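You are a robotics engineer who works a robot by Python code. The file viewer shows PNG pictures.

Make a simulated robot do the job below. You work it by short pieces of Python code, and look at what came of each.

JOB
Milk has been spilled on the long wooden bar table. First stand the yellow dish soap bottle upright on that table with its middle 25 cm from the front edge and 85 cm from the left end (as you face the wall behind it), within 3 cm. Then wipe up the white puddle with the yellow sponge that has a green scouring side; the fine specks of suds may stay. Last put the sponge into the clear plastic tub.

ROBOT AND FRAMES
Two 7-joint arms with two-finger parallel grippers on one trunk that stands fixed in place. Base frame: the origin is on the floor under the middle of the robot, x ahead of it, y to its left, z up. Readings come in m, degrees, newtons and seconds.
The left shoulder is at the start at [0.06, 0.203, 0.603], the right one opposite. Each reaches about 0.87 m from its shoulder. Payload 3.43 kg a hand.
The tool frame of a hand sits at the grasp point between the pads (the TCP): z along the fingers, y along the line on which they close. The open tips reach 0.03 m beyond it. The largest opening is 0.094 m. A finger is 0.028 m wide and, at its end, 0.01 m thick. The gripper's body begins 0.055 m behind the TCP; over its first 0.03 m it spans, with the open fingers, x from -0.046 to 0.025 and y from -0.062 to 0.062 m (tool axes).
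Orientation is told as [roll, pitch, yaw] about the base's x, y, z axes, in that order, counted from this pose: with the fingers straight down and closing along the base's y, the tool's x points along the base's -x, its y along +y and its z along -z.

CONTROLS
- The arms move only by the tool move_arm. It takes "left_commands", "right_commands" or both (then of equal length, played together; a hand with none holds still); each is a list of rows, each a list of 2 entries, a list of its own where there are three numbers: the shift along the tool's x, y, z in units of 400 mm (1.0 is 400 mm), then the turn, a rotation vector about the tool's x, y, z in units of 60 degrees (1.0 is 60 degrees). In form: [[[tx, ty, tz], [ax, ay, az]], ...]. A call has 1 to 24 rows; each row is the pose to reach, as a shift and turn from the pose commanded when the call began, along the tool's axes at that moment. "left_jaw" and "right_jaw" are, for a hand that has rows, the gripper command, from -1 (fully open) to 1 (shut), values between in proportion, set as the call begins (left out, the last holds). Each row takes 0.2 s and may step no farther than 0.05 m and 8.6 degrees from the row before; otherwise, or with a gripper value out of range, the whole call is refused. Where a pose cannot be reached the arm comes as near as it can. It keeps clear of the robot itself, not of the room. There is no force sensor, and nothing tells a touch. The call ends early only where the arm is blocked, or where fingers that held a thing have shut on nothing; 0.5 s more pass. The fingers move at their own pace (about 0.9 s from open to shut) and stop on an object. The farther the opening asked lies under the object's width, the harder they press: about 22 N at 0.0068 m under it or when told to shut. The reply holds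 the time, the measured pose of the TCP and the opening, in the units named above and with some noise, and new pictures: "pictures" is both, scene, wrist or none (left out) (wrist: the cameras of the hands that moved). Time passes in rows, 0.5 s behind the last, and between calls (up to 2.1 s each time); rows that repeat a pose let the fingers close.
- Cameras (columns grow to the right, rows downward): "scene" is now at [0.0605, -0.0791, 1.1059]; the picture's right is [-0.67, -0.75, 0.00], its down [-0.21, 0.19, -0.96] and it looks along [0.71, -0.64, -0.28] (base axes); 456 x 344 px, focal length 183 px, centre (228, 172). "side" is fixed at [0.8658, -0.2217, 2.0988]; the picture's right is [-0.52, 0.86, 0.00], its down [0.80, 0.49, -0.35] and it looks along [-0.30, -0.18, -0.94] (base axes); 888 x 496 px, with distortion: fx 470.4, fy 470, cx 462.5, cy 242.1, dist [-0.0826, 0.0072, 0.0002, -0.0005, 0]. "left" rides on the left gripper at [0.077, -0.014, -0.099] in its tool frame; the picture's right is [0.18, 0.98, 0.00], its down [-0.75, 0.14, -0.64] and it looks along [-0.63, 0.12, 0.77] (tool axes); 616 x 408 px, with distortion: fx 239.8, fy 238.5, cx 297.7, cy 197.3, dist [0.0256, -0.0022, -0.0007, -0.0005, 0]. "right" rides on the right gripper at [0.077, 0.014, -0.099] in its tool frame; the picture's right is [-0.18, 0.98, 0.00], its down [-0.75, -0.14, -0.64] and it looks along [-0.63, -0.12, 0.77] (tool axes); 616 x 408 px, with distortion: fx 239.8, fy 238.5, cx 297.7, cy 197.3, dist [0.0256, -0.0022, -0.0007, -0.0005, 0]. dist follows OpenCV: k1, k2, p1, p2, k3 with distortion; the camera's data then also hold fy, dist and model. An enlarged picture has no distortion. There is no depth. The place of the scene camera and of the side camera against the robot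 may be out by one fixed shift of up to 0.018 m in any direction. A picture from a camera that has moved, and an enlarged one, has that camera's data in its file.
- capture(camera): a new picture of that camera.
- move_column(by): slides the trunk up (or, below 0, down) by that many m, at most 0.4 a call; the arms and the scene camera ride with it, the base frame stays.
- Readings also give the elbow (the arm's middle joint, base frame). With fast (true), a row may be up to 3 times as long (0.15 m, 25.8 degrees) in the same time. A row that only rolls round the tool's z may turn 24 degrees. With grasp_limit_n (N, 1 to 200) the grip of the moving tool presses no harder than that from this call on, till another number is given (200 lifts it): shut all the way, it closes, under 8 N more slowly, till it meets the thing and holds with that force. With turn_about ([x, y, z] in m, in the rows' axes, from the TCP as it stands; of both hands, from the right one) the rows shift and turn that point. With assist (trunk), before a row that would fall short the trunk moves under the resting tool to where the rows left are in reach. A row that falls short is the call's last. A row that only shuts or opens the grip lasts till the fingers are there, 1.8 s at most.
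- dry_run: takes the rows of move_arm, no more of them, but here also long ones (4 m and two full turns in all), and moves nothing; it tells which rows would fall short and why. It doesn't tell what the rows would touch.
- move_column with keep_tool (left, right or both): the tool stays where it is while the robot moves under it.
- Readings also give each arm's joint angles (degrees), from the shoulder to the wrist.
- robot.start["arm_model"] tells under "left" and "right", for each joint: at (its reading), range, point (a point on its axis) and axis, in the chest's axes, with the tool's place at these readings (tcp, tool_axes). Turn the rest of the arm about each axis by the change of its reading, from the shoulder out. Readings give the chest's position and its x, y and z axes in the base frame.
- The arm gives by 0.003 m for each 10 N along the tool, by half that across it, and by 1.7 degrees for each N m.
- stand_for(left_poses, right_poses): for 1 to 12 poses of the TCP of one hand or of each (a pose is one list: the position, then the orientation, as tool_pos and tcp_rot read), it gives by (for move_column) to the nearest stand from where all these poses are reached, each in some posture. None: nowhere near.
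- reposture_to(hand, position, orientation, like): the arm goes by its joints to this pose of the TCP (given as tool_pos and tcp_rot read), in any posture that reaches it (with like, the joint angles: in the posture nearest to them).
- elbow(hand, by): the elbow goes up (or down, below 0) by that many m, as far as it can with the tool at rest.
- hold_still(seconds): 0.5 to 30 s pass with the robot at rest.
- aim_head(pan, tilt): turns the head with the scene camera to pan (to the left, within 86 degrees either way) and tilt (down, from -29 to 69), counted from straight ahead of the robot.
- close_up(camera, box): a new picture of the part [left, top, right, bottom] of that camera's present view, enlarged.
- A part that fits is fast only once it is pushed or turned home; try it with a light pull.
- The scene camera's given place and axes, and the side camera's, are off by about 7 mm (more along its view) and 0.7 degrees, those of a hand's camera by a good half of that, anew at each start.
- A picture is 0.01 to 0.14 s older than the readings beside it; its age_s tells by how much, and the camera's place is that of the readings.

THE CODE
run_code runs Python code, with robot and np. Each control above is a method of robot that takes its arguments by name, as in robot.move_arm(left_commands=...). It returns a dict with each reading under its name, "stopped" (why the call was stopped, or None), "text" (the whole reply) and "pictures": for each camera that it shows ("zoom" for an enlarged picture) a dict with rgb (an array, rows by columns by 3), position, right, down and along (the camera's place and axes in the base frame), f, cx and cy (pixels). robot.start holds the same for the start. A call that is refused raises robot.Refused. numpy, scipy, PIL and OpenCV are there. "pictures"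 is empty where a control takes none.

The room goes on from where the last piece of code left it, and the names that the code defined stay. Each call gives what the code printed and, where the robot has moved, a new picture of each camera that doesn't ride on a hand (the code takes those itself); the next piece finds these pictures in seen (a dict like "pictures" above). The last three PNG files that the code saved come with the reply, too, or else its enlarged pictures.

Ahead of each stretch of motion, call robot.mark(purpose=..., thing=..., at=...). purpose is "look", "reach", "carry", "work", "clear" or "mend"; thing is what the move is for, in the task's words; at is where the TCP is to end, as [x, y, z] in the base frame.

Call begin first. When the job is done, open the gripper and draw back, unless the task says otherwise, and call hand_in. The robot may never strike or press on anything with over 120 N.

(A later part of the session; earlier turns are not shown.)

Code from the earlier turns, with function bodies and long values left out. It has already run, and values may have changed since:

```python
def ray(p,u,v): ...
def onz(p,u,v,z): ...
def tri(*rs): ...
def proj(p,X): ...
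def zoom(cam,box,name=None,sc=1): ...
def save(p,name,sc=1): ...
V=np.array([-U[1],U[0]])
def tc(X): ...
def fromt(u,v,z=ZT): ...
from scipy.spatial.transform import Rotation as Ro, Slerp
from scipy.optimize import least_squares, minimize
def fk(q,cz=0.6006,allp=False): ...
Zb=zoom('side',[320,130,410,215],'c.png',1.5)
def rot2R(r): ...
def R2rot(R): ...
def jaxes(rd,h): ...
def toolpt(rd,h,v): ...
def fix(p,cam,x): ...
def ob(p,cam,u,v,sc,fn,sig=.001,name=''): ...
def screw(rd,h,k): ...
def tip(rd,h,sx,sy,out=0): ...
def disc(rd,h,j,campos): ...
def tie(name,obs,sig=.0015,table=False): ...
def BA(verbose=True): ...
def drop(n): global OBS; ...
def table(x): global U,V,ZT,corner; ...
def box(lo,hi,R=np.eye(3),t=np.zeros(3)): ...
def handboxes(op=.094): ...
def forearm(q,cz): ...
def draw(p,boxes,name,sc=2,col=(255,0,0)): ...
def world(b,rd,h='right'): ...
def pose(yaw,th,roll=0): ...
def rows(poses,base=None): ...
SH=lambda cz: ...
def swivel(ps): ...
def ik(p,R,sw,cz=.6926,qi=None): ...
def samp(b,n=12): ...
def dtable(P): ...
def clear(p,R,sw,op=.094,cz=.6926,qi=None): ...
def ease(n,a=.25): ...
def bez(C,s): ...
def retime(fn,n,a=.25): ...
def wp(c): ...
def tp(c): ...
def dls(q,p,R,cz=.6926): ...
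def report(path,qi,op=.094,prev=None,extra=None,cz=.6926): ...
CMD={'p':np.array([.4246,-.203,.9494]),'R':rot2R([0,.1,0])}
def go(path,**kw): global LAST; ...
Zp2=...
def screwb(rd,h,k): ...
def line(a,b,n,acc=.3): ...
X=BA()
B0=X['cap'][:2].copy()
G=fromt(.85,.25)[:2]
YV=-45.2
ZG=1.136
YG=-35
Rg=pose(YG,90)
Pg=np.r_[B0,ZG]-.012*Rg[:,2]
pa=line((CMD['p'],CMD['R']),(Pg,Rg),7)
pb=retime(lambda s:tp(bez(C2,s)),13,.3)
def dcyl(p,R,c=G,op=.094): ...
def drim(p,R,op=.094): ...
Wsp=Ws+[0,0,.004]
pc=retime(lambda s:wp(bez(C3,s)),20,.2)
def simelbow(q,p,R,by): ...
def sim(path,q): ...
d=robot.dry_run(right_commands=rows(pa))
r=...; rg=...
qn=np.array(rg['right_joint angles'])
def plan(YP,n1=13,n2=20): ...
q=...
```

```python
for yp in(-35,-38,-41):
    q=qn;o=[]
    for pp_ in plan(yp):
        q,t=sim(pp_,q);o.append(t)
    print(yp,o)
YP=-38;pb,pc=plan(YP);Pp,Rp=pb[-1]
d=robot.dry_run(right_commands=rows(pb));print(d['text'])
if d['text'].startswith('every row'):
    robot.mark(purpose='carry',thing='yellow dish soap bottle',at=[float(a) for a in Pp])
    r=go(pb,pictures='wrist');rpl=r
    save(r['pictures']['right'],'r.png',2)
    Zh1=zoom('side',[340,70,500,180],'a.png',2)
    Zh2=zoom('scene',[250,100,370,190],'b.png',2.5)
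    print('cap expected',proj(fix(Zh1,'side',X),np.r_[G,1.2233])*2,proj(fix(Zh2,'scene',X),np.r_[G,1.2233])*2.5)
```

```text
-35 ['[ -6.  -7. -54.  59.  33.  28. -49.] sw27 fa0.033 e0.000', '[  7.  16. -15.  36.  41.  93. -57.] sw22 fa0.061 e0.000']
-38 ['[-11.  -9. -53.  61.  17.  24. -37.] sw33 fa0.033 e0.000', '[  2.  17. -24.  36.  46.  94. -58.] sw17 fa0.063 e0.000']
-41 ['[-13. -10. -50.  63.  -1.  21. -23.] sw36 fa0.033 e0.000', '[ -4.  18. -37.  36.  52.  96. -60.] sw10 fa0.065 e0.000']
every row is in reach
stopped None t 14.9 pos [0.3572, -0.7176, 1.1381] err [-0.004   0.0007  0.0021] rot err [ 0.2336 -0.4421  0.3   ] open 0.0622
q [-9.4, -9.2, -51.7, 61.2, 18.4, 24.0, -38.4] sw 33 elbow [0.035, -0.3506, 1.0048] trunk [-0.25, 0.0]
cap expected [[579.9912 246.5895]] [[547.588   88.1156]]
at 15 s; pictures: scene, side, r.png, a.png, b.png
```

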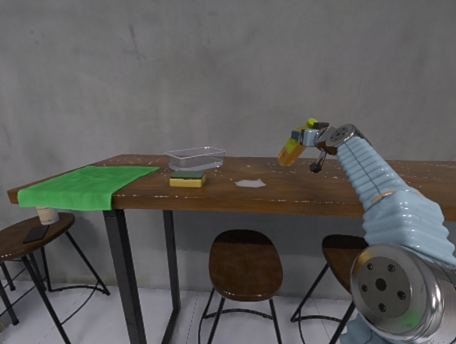

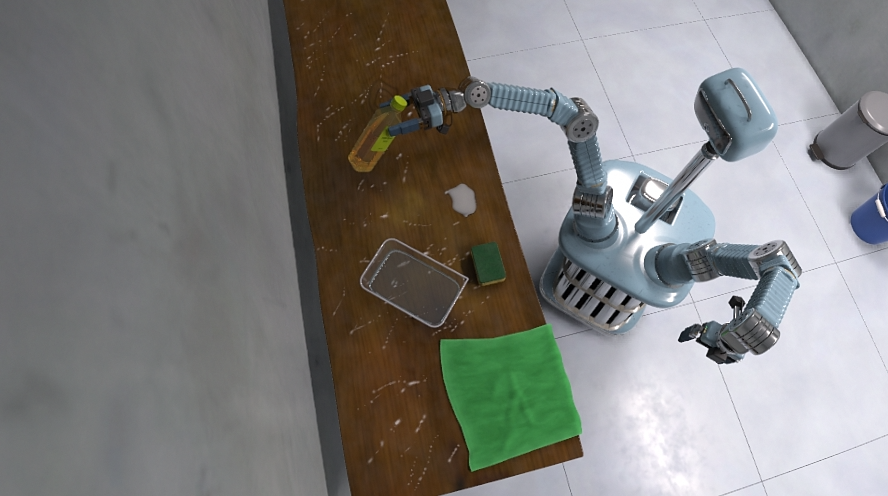

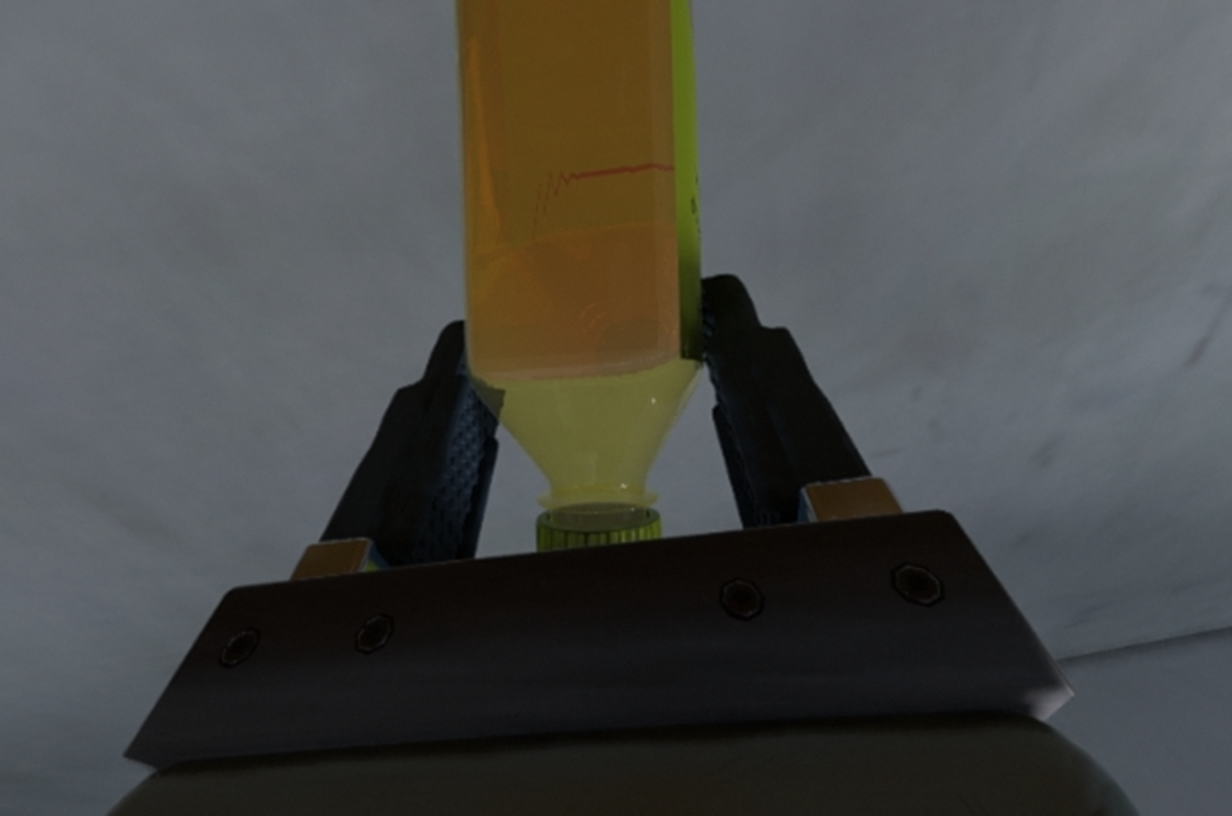

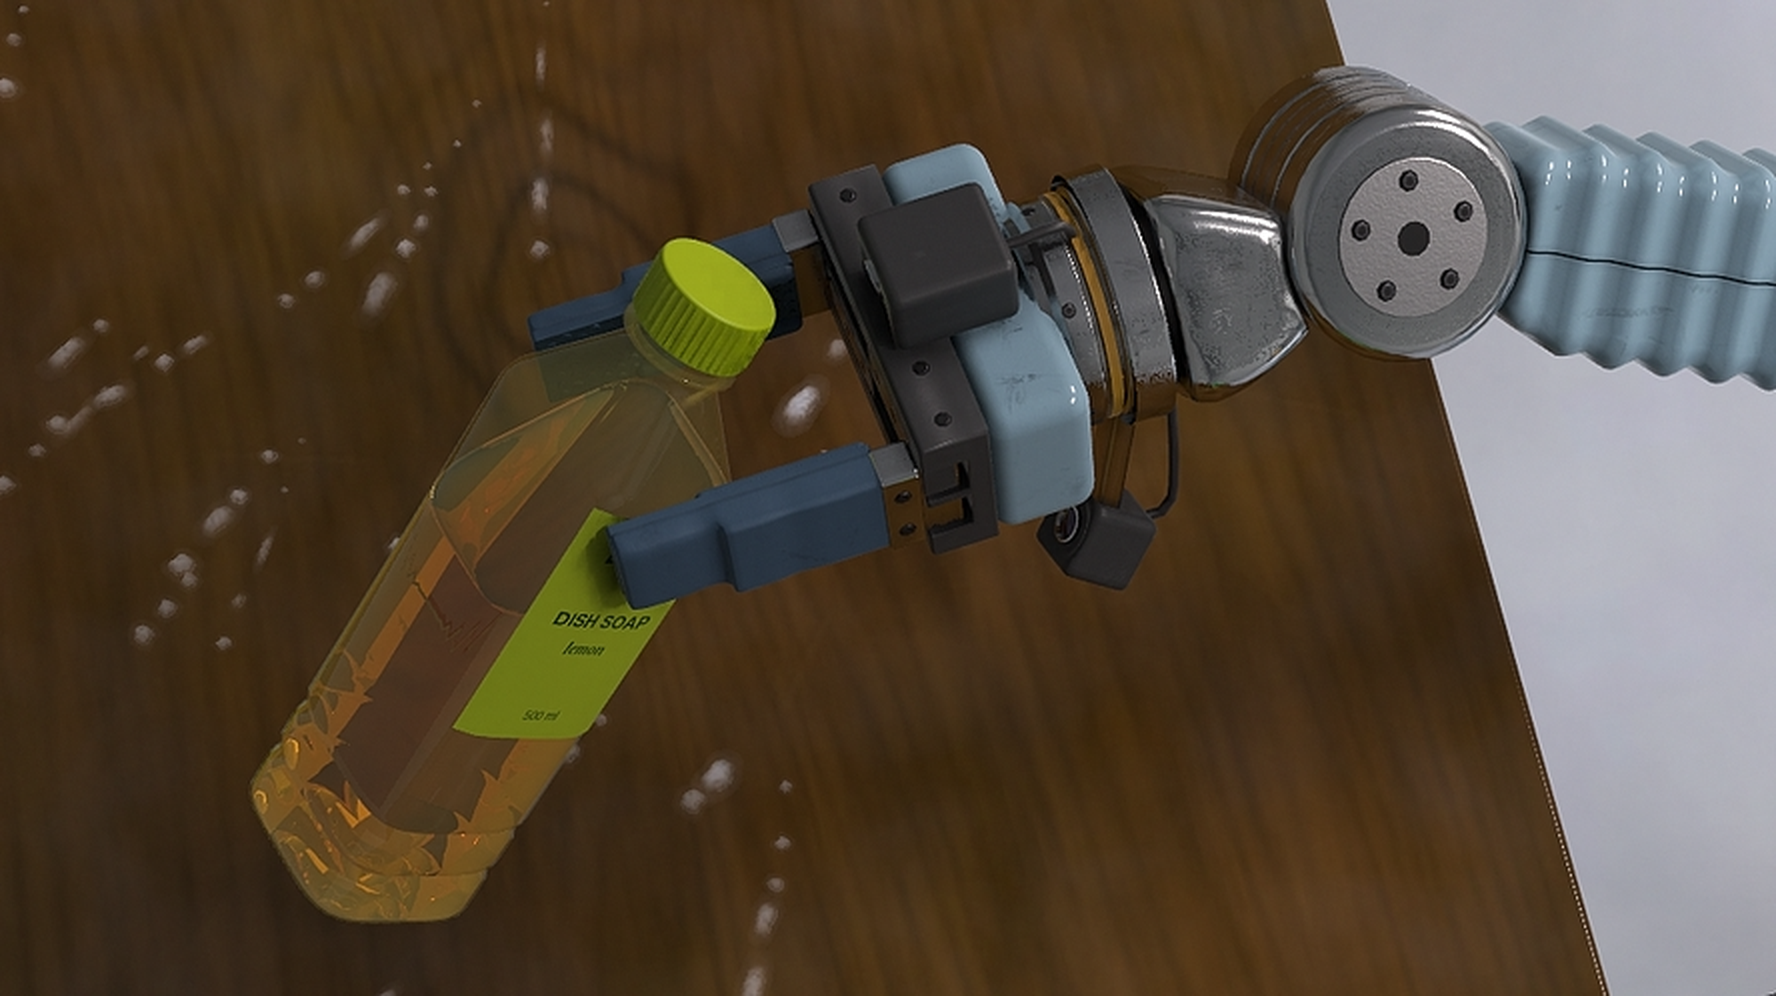

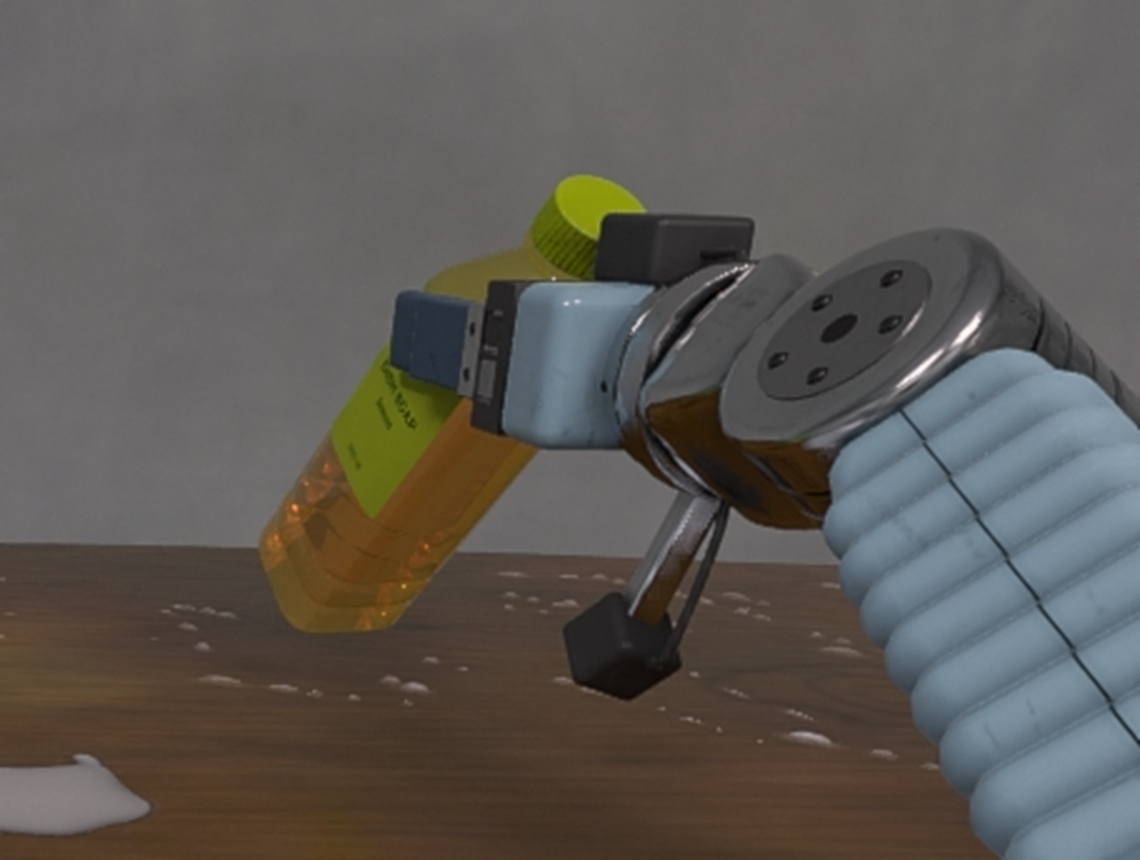

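```python
f1=fix(Zh1,'side',X);f2=fix(Zh2,'scene',X);f3=fix(rpl['pictures']['right'],'right',X)
cap=tri(ray(f1,720/2,285/2),ray(f2,600/2.5,212/2.5));print('cap',cap)
l2=tri(ray(f1,582/2,736/2),ray(f2,375/2.5,517/2.5));print('lab2',l2)
l3=tri(ray(f1,454/2,729/2),ray(f2,331/2.5,438/2.5));print('lab3',l3)
fb=fix(Zb,'side',X)
l3o=onz(fb,638/1.5,533/1.5,X['lab2'][2]);l4o=onz(fb,575/1.5,388/1.5,X['lab1'][2])
O=np.r_[B0,1.0];Rb0=Ro.from_euler('z',-26.3,degrees=True).as_matrix()
loc={k:Rb0.T@(v-O) for k,v in dict(cap=X['cap'],l1=X['lab1'],l2=X['lab2'],l3=l3o,l4=l4o).items()};print(loc)
def fitb(obs,x0):
    def res(x):
        R=Ro.from_rotvec(x[3:]).as_matrix();return np.concatenate([np.cross(R@loc[k]+x[:3]-o,d) for k,(o,d) in obs])
    so=least_squares(res,x0);print('res',np.linalg.norm(so.fun.reshape(-1,3),axis=1));return so.x[:3],Ro.from_rotvec(so.x[3:]).as_matrix()
Ob,Rb=fitb([('cap',ray(f1,360,142.5)),('cap',ray(f2,240,84.8)),('l2',ray(f1,291,368)),('l2',ray(f2,150,206.8)),('l3',ray(f1,227,364.5)),('l4',ray(f1,596/2,509/2)),('l1',ray(f3,681/2,358/2))],np.r_[.45,-.77,1.02,Ro.from_euler('ZY',[-35,-40],degrees=True).as_rotvec()])
print(Ob,tc(Ob),Rb,'tilt',np.degrees(np.arccos(Rb[2,2])),'lean dir',np.degrees(np.arctan2(-Rb[1,2],-Rb[0,2])))
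Rt=rot2R(rpl['right_tcp_rot']);pt=np.array(rpl['right_tool_pos'])
print('bottle axes in tool',Rt.T@Rb,'tcp in bottle',Rb.T@(pt-Ob),'tip in bottle',Rb.T@(pt+.03*Rt[:,2]-Ob))
def ring(z,a=.031,n=4): 
    t=np.linspace(0,2*np.pi,48,endpoint=False);return np.c_[a*np.sign(np.cos(t))*abs(np.cos(t))**(2/n),a*np.sign(np.sin(t))*abs(np.sin(t))**(2/n),np.full(48,z)]
RG=[ring(0,.028),ring(.005),ring(.0815),ring(.166),ring(.197,.0125,2),ring(.207,.0165,2),ring(.2233,.0165,2)]
print('lowest',[(g@Rb.T+Ob)[:,2].min() for g in RG[:2]])
draw(f1,[g@Rb.T+Ob for g in RG],'a.png',2);draw(f2,[g@Rb.T+Ob for g in RG],'b.png',2.5);draw(fix(Zp2,'scene',X),[g@Rb0.T+O for g in RG],'c.png',2.5)
```

```text
cap (array([ 0.3387, -0.7113,  1.1821]), [0.0003, 0.0003])
lab2 (array([ 0.4186, -0.7234,  1.0606]), [0.0012, 0.0012])
lab3 (array([ 0.4495, -0.7401,  1.0882]), [0.0013, 0.0013])
{'cap': array([0.    , 0.    , 0.2233]), 'l1': array([-0.0245,  0.026 ,  0.1647]), 'l2': array([-0.0248,  0.0261,  0.0815]), 'l3': array([0.0246, 0.0258, 0.0815]), 'l4': array([0.0243, 0.0261, 0.1647])}
res [0.0008 0.0015 0.0017 0.0012 0.0005 0.0005 0.0023]
[ 0.472  -0.7783  1.0177] [0.8145 0.3579] [[ 0.6676  0.4419 -0.5992]
 [-0.3225  0.897   0.3021]
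 [ 0.671  -0.0084  0.7414]] tilt 42.15055236282485 lean dir -26.756650487589784
bottle axes in tool [[-0.6672  0.0155 -0.7447]
 [ 0.1584  0.9799 -0.1215]
 [ 0.7279 -0.199  -0.6562]] tcp in bottle [-0.0154  0.0027  0.1764] tip in bottle [ 0.0064 -0.0033  0.1567]
lowest [np.float64(0.9988793592066497), np.float64(1.0005726898740193)]
at 15 s; pictures: a.png, b.png, c.png
```

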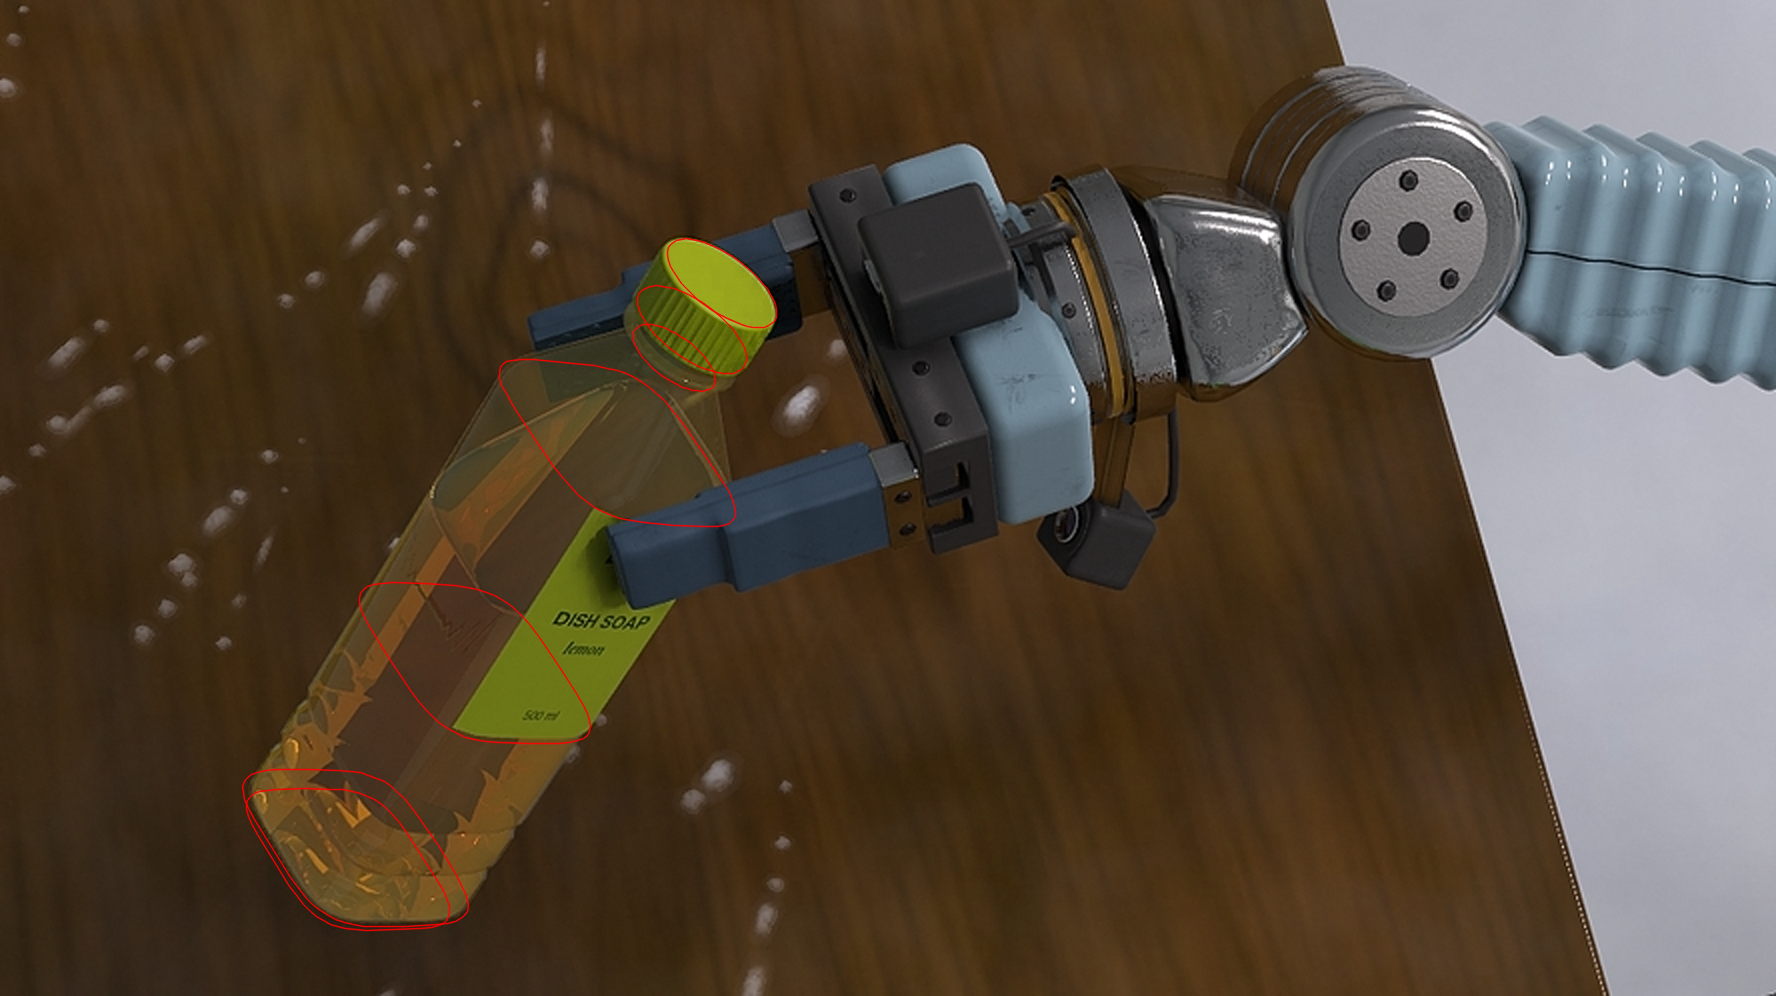

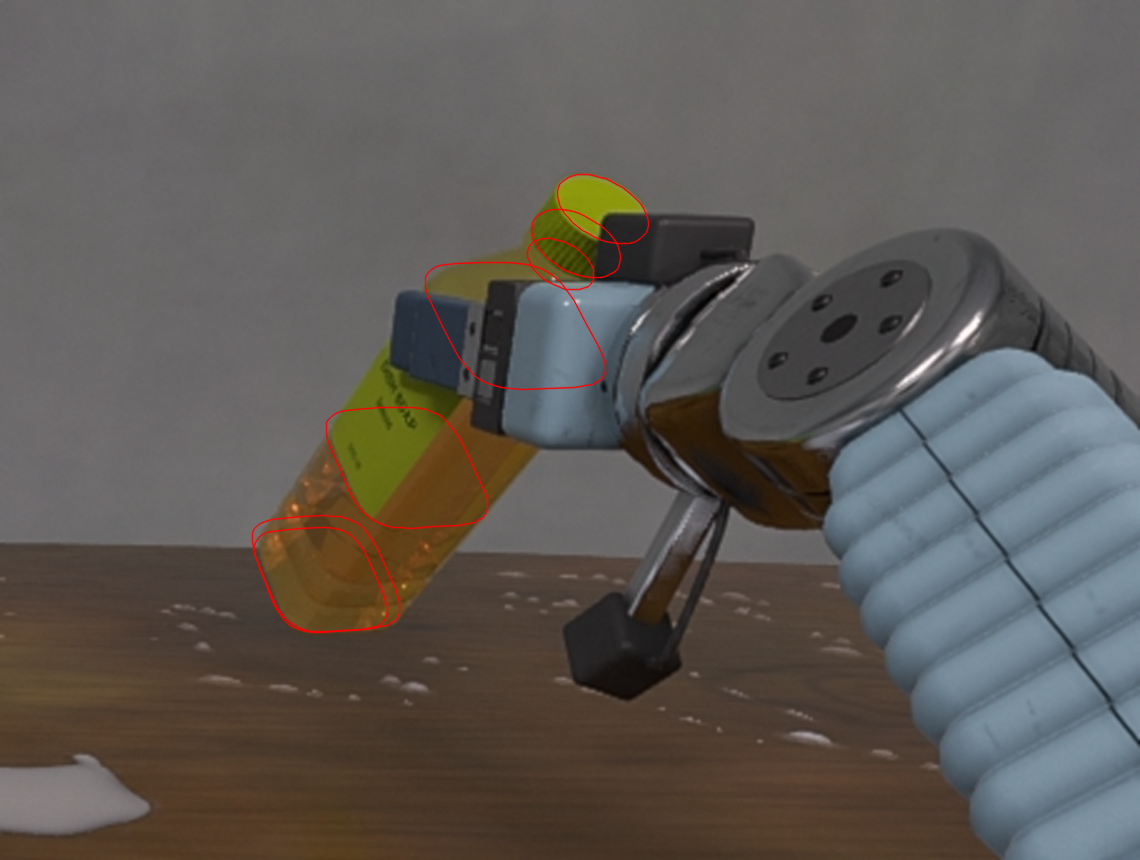

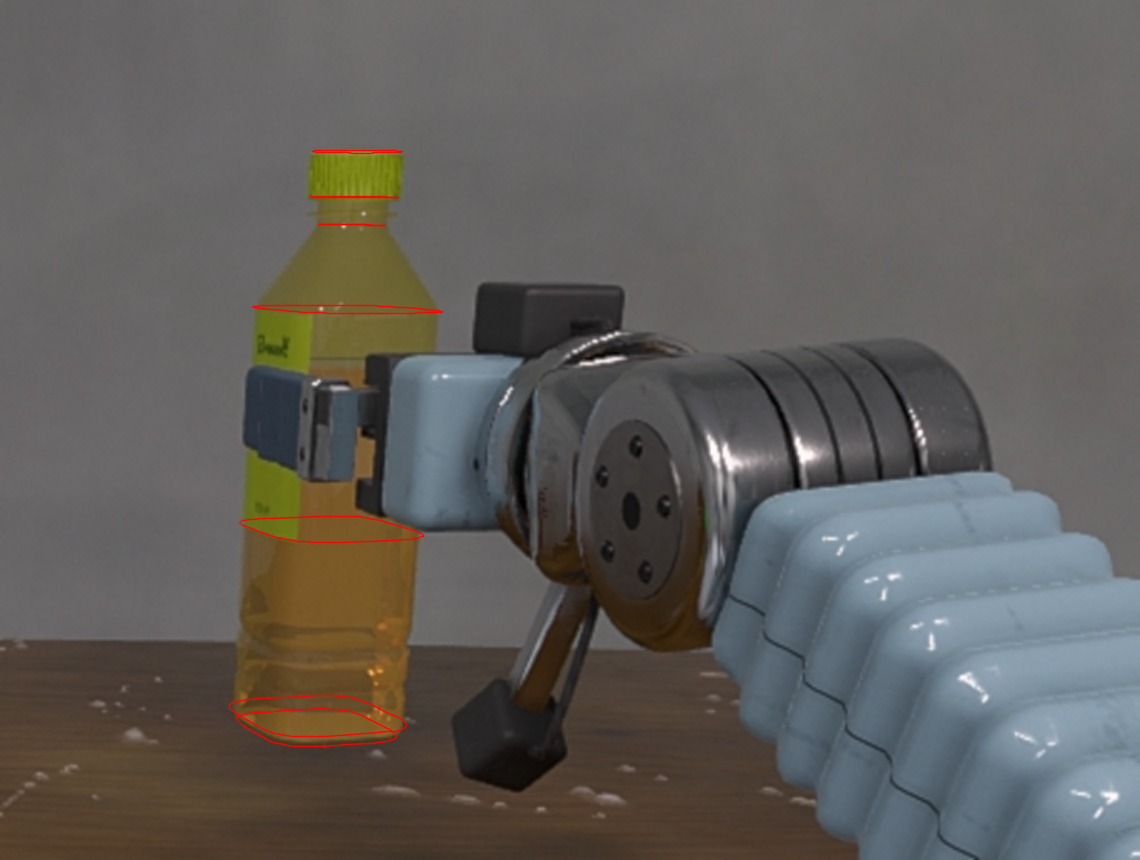

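```python
c=robot.capture(camera='right');print(c['text'])
Hn=c['pictures']['right']
a=Hn['rgb'].astype(int);b=rpl['pictures']['right']['rgb'].astype(int)
Zh3=zoom('side',[340,70,500,180])
d1=np.clip(128+(a-b)*3,0,255).astype(np.uint8);d2=np.clip(128+(Zh3['rgb'].astype(int)-Zh1['rgb'].astype(int))*2,0,255).astype(np.uint8)
save(np.concatenate([d1,d2[:408]],1),'a.png')
z=zoom('right',[200,100,420,290]);save(np.clip(z['rgb']*2.2,0,255).astype(np.uint8),'b.png',2)
z=zoom('side',[345,90,435,175],'c.png',2)
```

```text
taken
at 15 s; pictures: a.png, b.png, c.png
```

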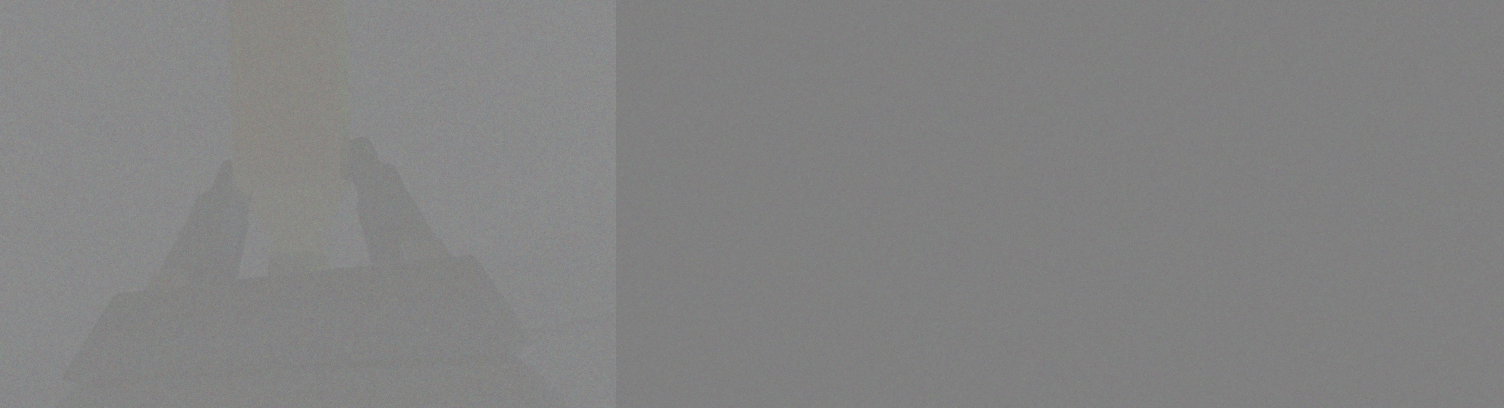

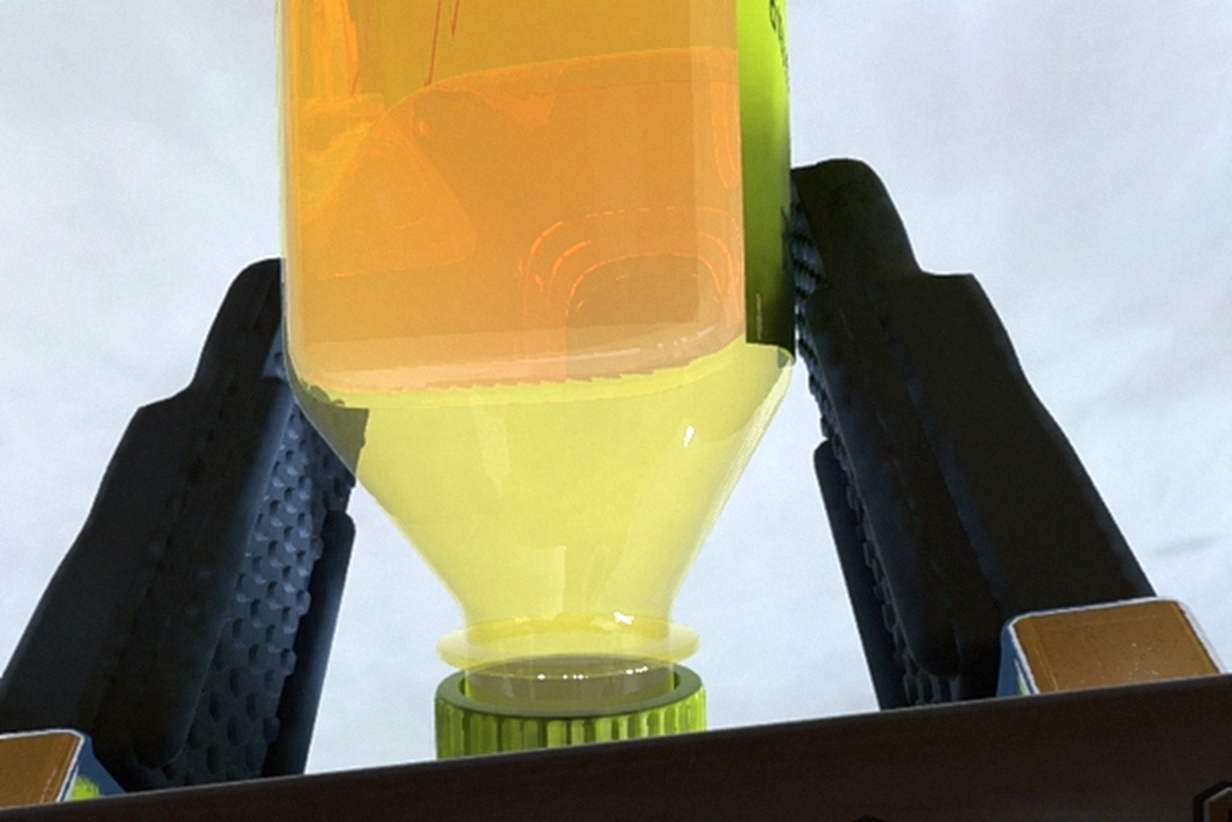

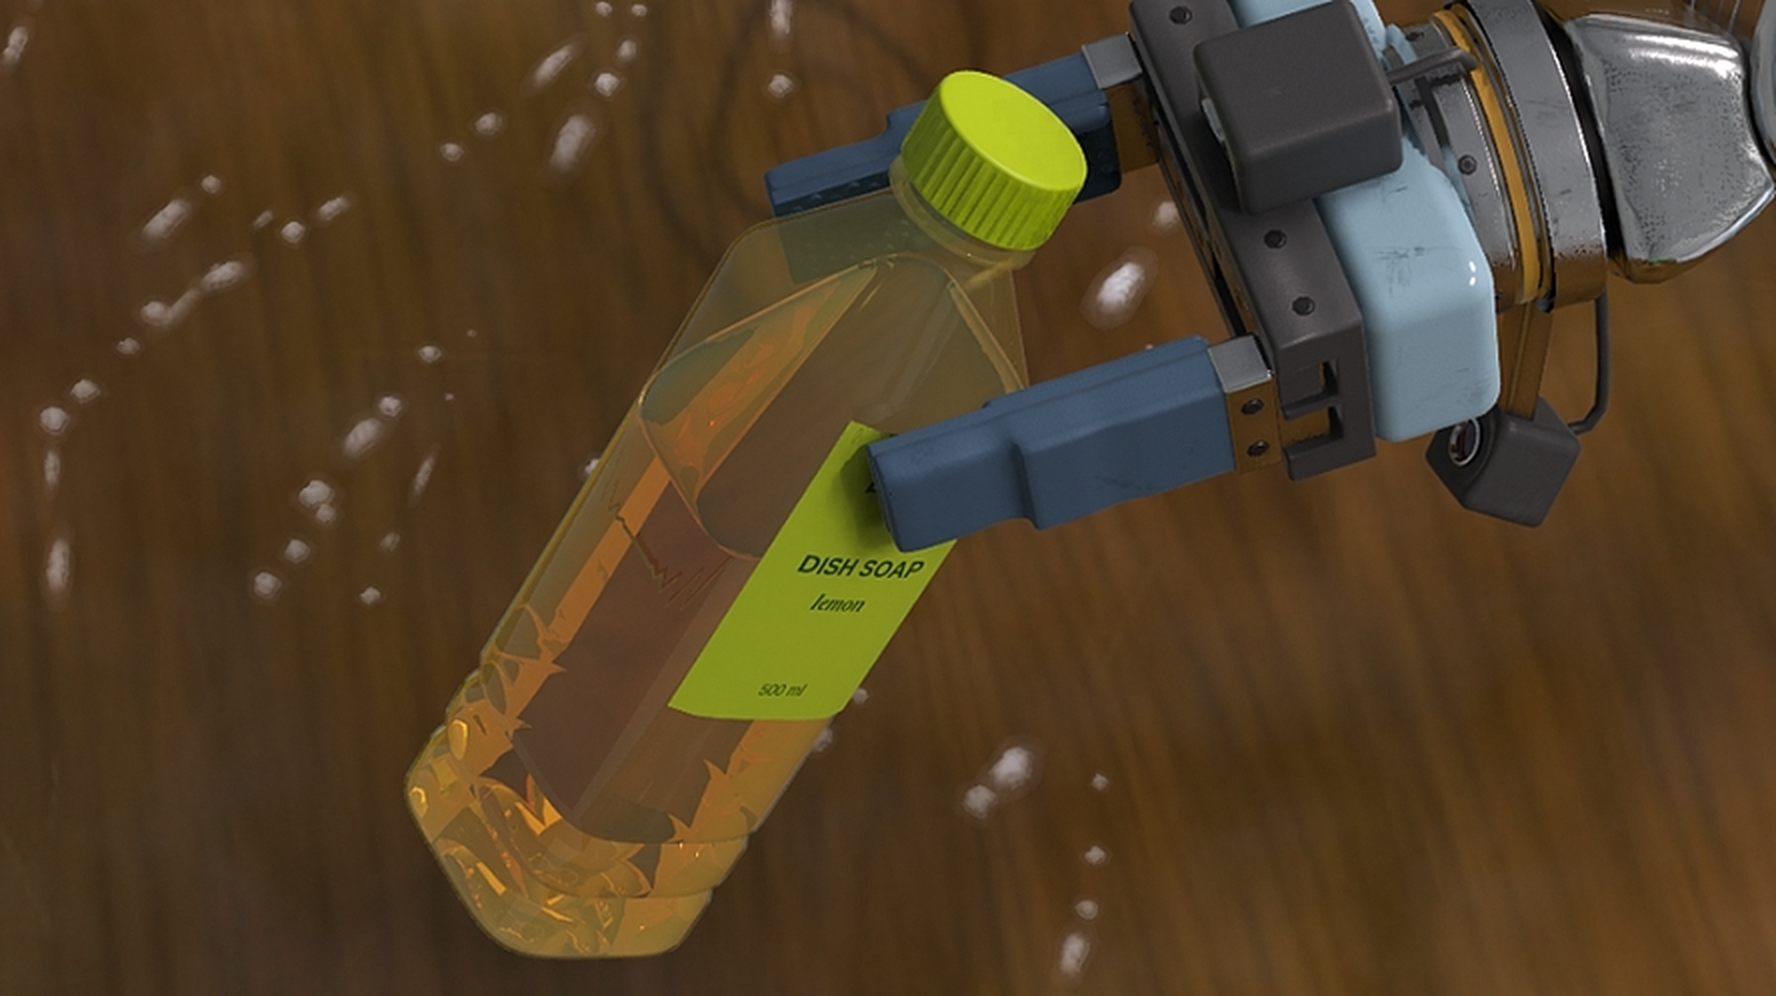

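```python
def arc(Ob,Rb,pt,Rt,da,n,comp=0.,dth=0.,dyaw=0.,zc=.022):
    ax=np.cross(Rb[:,2],[0,0,1.]);ax/=np.linalg.norm(ax);hd=np.cross(ax,[0,0,1.])
    E=Ob-.027*np.cross(ax,Rb[:,2]);c=pt+zc*Rt[:,2];L=c-E;L=L-ax*(L@ax);out=[]
    for s in ease(n,.3):
        L2=Ro.from_rotvec(ax*np.radians(da*s)).apply(L)*(1-comp*s/np.linalg.norm(L))
        R=Ro.from_euler('z',dyaw*s,degrees=True).as_matrix()@CMD['R']@Ro.from_euler('y',-dth*s,degrees=True).as_matrix()
        out.append((CMD['p']+zc*CMD['R'][:,2]+L2-L-zc*R[:,2],R))
    Q=Ro.from_rotvec(ax*np.radians(da)).as_matrix()
    return out,(E+Q@(Ob-E),Q@Rb)
pm,(Oe,Re)=arc(Ob,Rb,pt,Rt,12,6,comp=.002)
report(pm,np.array(rpl['right_joint angles']),op=.062)
robot.mark(purpose='mend',thing='yellow dish soap bottle',at=[float(a) for a in pm[-1][0]])
r=go(pm,right_jaw=1,pictures='wrist');rm=r
def look(Oe,Re):
    global Zh1,Zh2,f1,f2,f3
    Zh1=zoom('side',[330,80,450,180]);Zh2=zoom('scene',[250,100,350,175]);H=robot.capture(camera='right')['pictures']['right']
    f1=fix(Zh1,'side',X);f2=fix(Zh2,'scene',X);f3=fix(H,'right',X)
    for f,n,s in((f1,'a.png',2),(f2,'b.png',2.5),(f3,'r.png',2)): draw(f,[g@Re.T+Oe for g in (RG if n!='r.png' else RG[2:])],n,s)
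RG=[ring(0,.026),ring(.005,.0295),ring(.0815,.0295),ring(.1647,.0295),ring(.207,.0165,2),ring(.2233,.0165,2)]
look(Oe,Re)
```

```text
[ 0.363 -0.719  1.137] [-10.  -8. -53.  60.  19.  24. -39.] e0.000 sw31 cam 0.031 fa 0.081 d 0.607 step 0.003 0.0 
[ 0.369 -0.722  1.14 ] [-12.  -6. -58.  58.  23.  25. -40.] e0.000 sw28 cam 0.034 fa 0.081 d 0.612 step 0.007 0.0 
[ 0.375 -0.725  1.144] [-14.  -3. -64.  55.  31.  27. -44.] e0.000 sw23 cam 0.037 fa 0.080 d 0.618 step 0.008 0.0 
[ 0.381 -0.729  1.146] [-13.   1. -70.  52.  42.  30. -48.] e0.000 sw14 cam 0.040 fa 0.079 d 0.624 step 0.008 0.0 
[ 0.387 -0.731  1.149] [ -7.   5. -70.  50.  50.  33. -50.] e0.000 sw7 cam 0.042 fa 0.076 d 0.629 step 0.007 0.0 
[ 0.389 -0.732  1.149] [ -5.   6. -70.  49.  53.  34. -51.] e0.000 sw4 cam 0.043 fa 0.075 d 0.631 step 0.003 0.0 
stopped None t 16.4 pos [0.3877, -0.7334, 1.1516] err [-0.0015 -0.0009  0.0022] rot err [ 0.18   -0.0872  0.1   ] open 0.06
q [-8.1, 7.0, -75.8, 48.6, 56.0, 35.5, -51.5] sw 2 elbow [0.1144, -0.346, 1.0068] trunk [-0.25, 0.0]
at 16 s; pictures: scene, side, a.png, b.png, r.png
```

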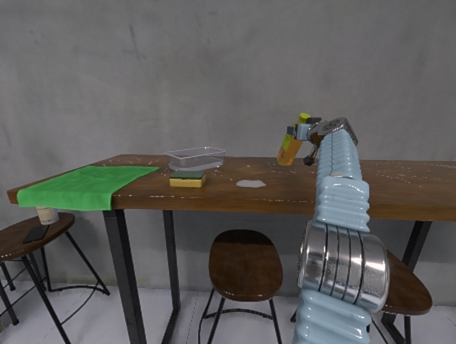

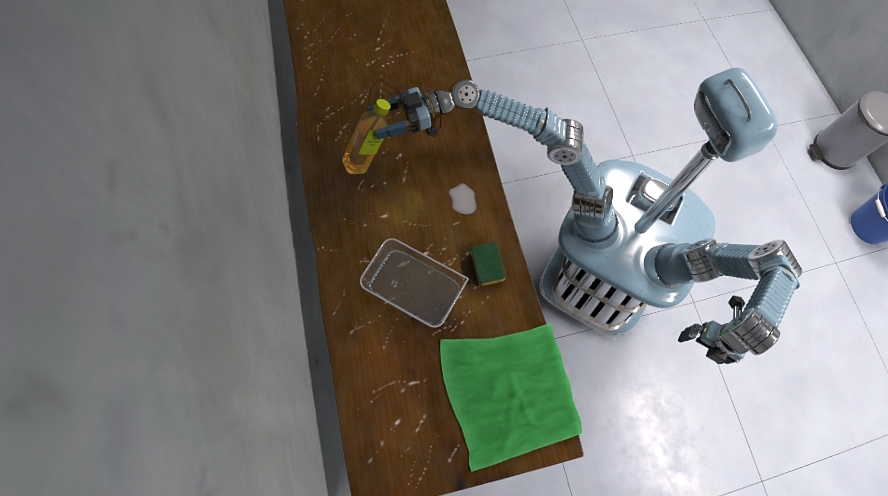

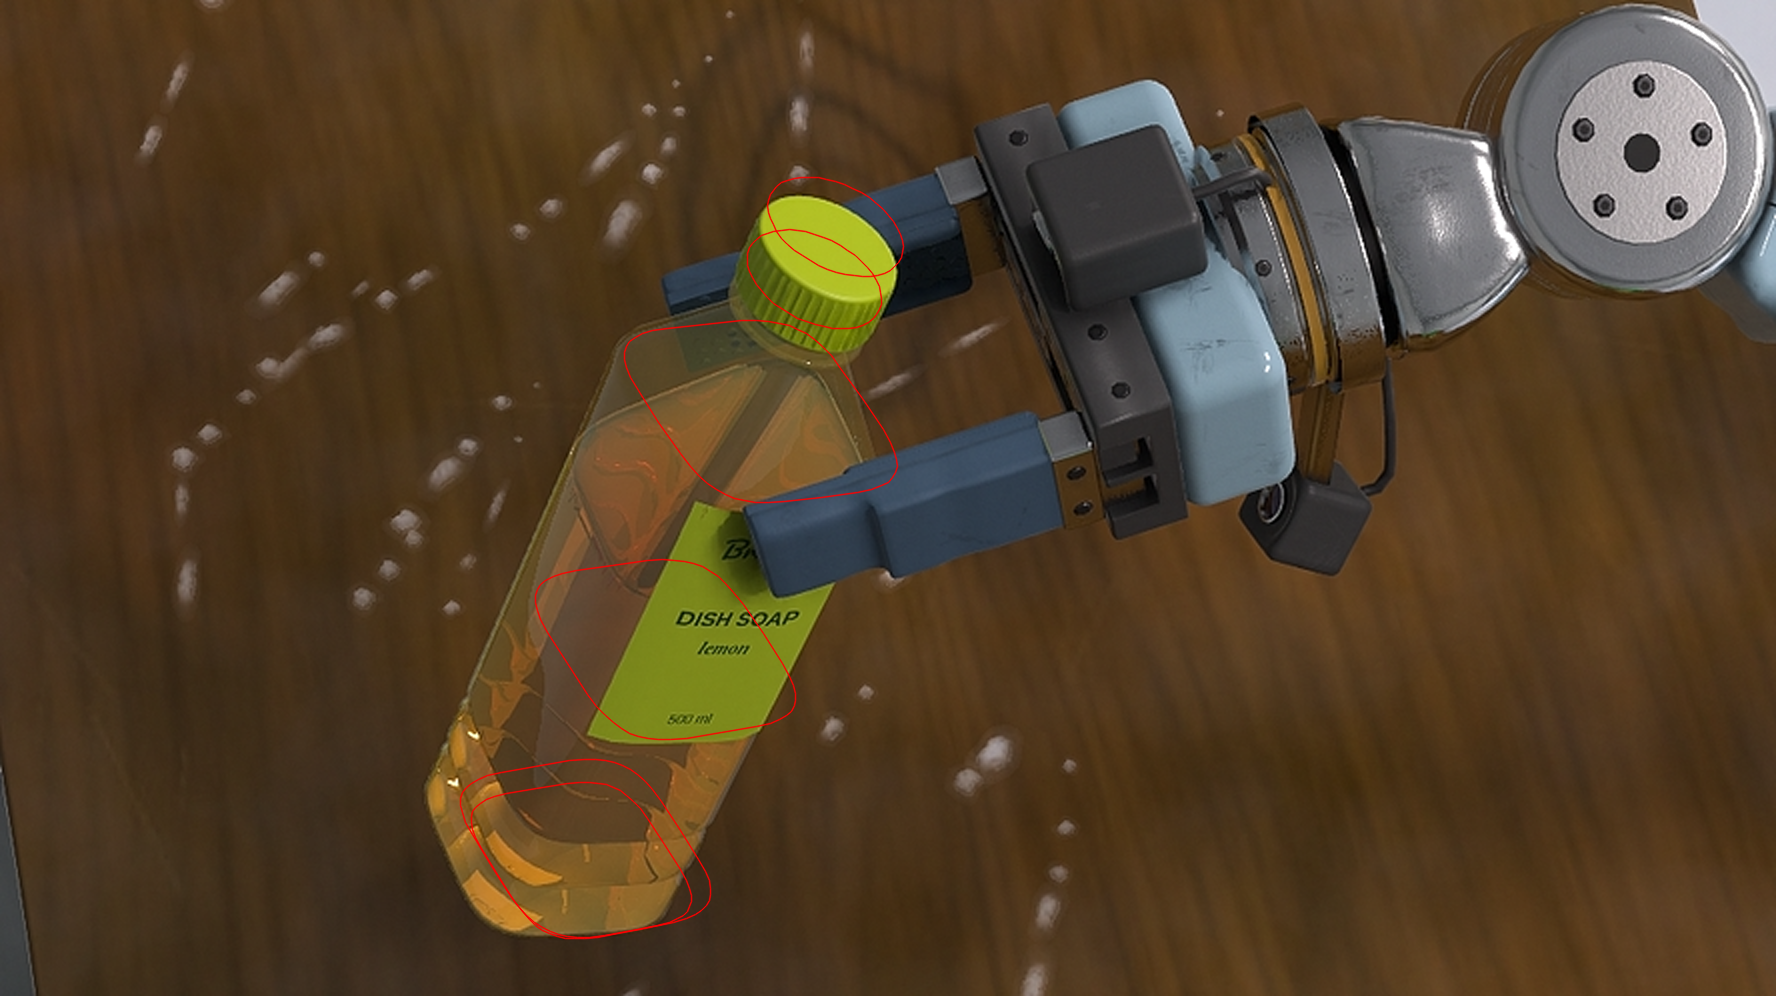

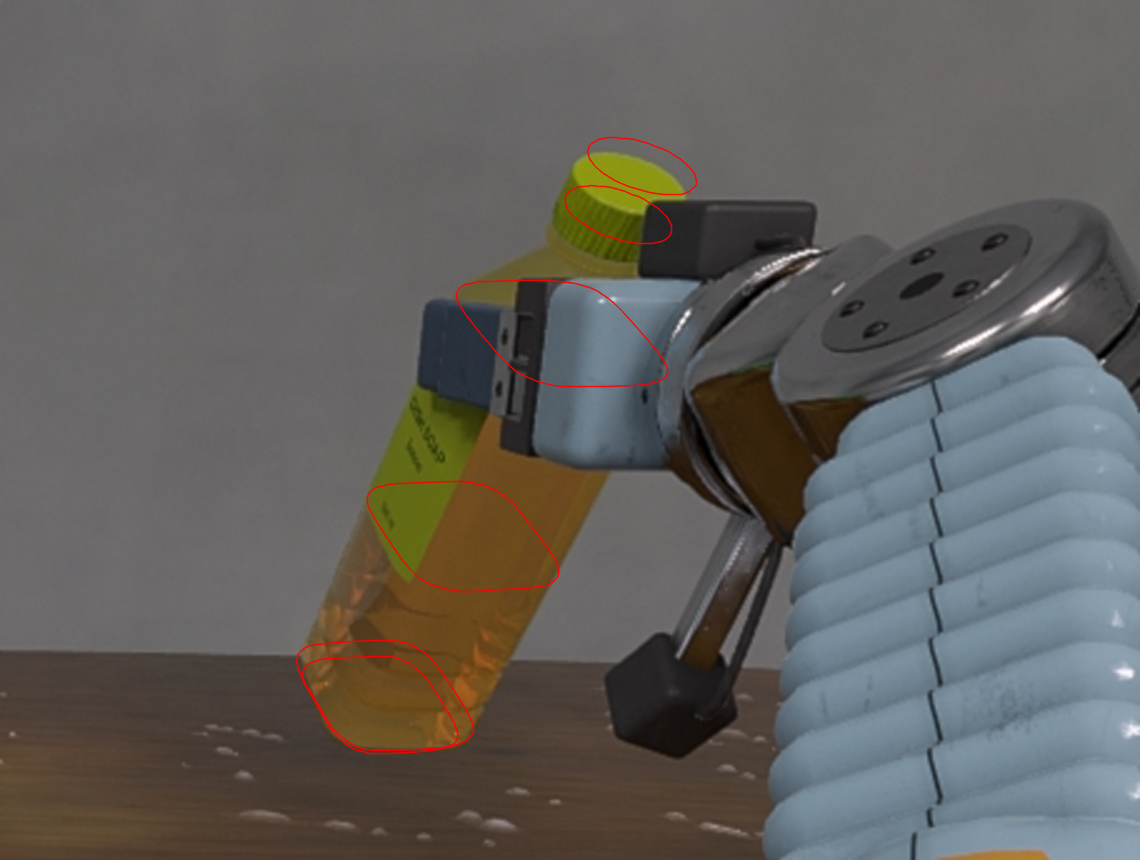

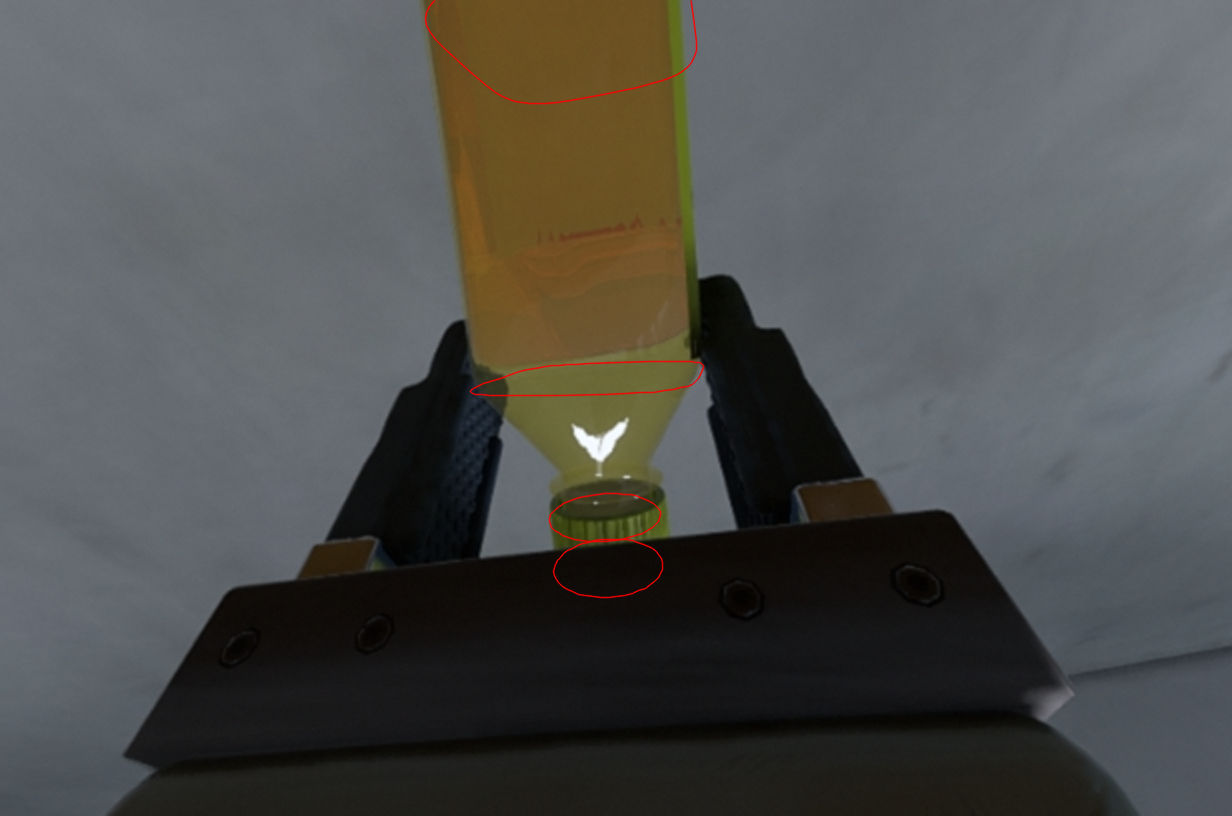

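```python
def state(Ob,Rb,rd):
    Rt=rot2R(rd['right_tcp_rot']);pt=np.array(rd['right_tool_pos'])
    print(Ob,tc(Ob),'tilt %.1f lean %.1f yaxis'%(np.degrees(np.arccos(Rb[2,2])),np.degrees(np.arctan2(-Rb[1,2],-Rb[0,2]))),Rb[:,1],'yaw %.1f'%np.degrees(np.arctan2(-Rb[0,1],Rb[1,1])))
    print('pad normal in bottle',Rb.T@Rt[:,1],'tcp',Rb.T@(pt-Ob),'tip',Rb.T@(pt+.03*Rt[:,2]-Ob),'low corner',Rb.T@(pt+.03*Rt[:,2]+.0125*Rt[:,0]-Ob))
    print('lowest',[(g@Rb.T+Ob)[:,2].min() for g in RG[:2]]);return pt,Rt
Ob1,Rb1=Ob,Rb
Ob,Rb=fitb([('cap',ray(f1,828/2,248/2)),('cap',ray(f2,627/2.5,180/2.5)),('l2',ray(f1,755/2,736/2)),('l2',ray(f2,409/2.5,582/2.5)),('l3',ray(f1,588/2,736/2)),('l4',ray(f1,696/2,502/2)),('l1',ray(f3,689/2,355/2))],np.r_[Oe,Ro.from_matrix(Re).as_rotvec()])
state(Ob1,Rb1,rpl);pt,Rt=state(Ob,Rb,rm)
for k,u,v in[(0,1018,137),(2,1097,332),(3,1121,390)]:
    o,d=ray(f1,u/2,v/2);P=screwb(rm,'right',k)(X);print('screw seen - reading',o+d*((P-o)@d)-P)
look(Ob,Rb)
```

```text
res [0.0001 0.0005 0.0012 0.0004 0.0008 0.0007 0.0003]
[ 0.472  -0.7783  1.0177] [0.8145 0.3579] tilt 42.2 lean -26.8 yaxis [ 0.4419  0.897  -0.0084] yaw -26.2
pad normal in bottle [ 0.1584  0.9799 -0.1215] tcp [-0.0154  0.0027  0.1764] tip [ 0.0064 -0.0033  0.1567] low corner [-0.0019 -0.0031  0.1474]
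lowest [np.float64(1.0002217521996573), np.float64(1.001579484618775)]
[ 0.4822 -0.789   1.0134] [0.8148 0.3727] tilt 32.4 lean -29.8 yaxis [0.5377 0.8426 0.0306] yaw -32.5
pad normal in bottle [ 0.0644  0.9953 -0.0728] tcp [-0.0186  0.0003  0.1754] tip [ 0.0067 -0.0025  0.1595] low corner [-0.     -0.0029  0.1489]
lowest [np.float64(0.9992793523765863), np.float64(1.0015982271082748)]
screw seen - reading [-0.      0.0013 -0.0007]
screw seen - reading [ 0.0001  0.0013 -0.0007]
screw seen - reading [-0.      0.0014 -0.0006]
at 16 s; pictures: a.png, b.png, r.png
```

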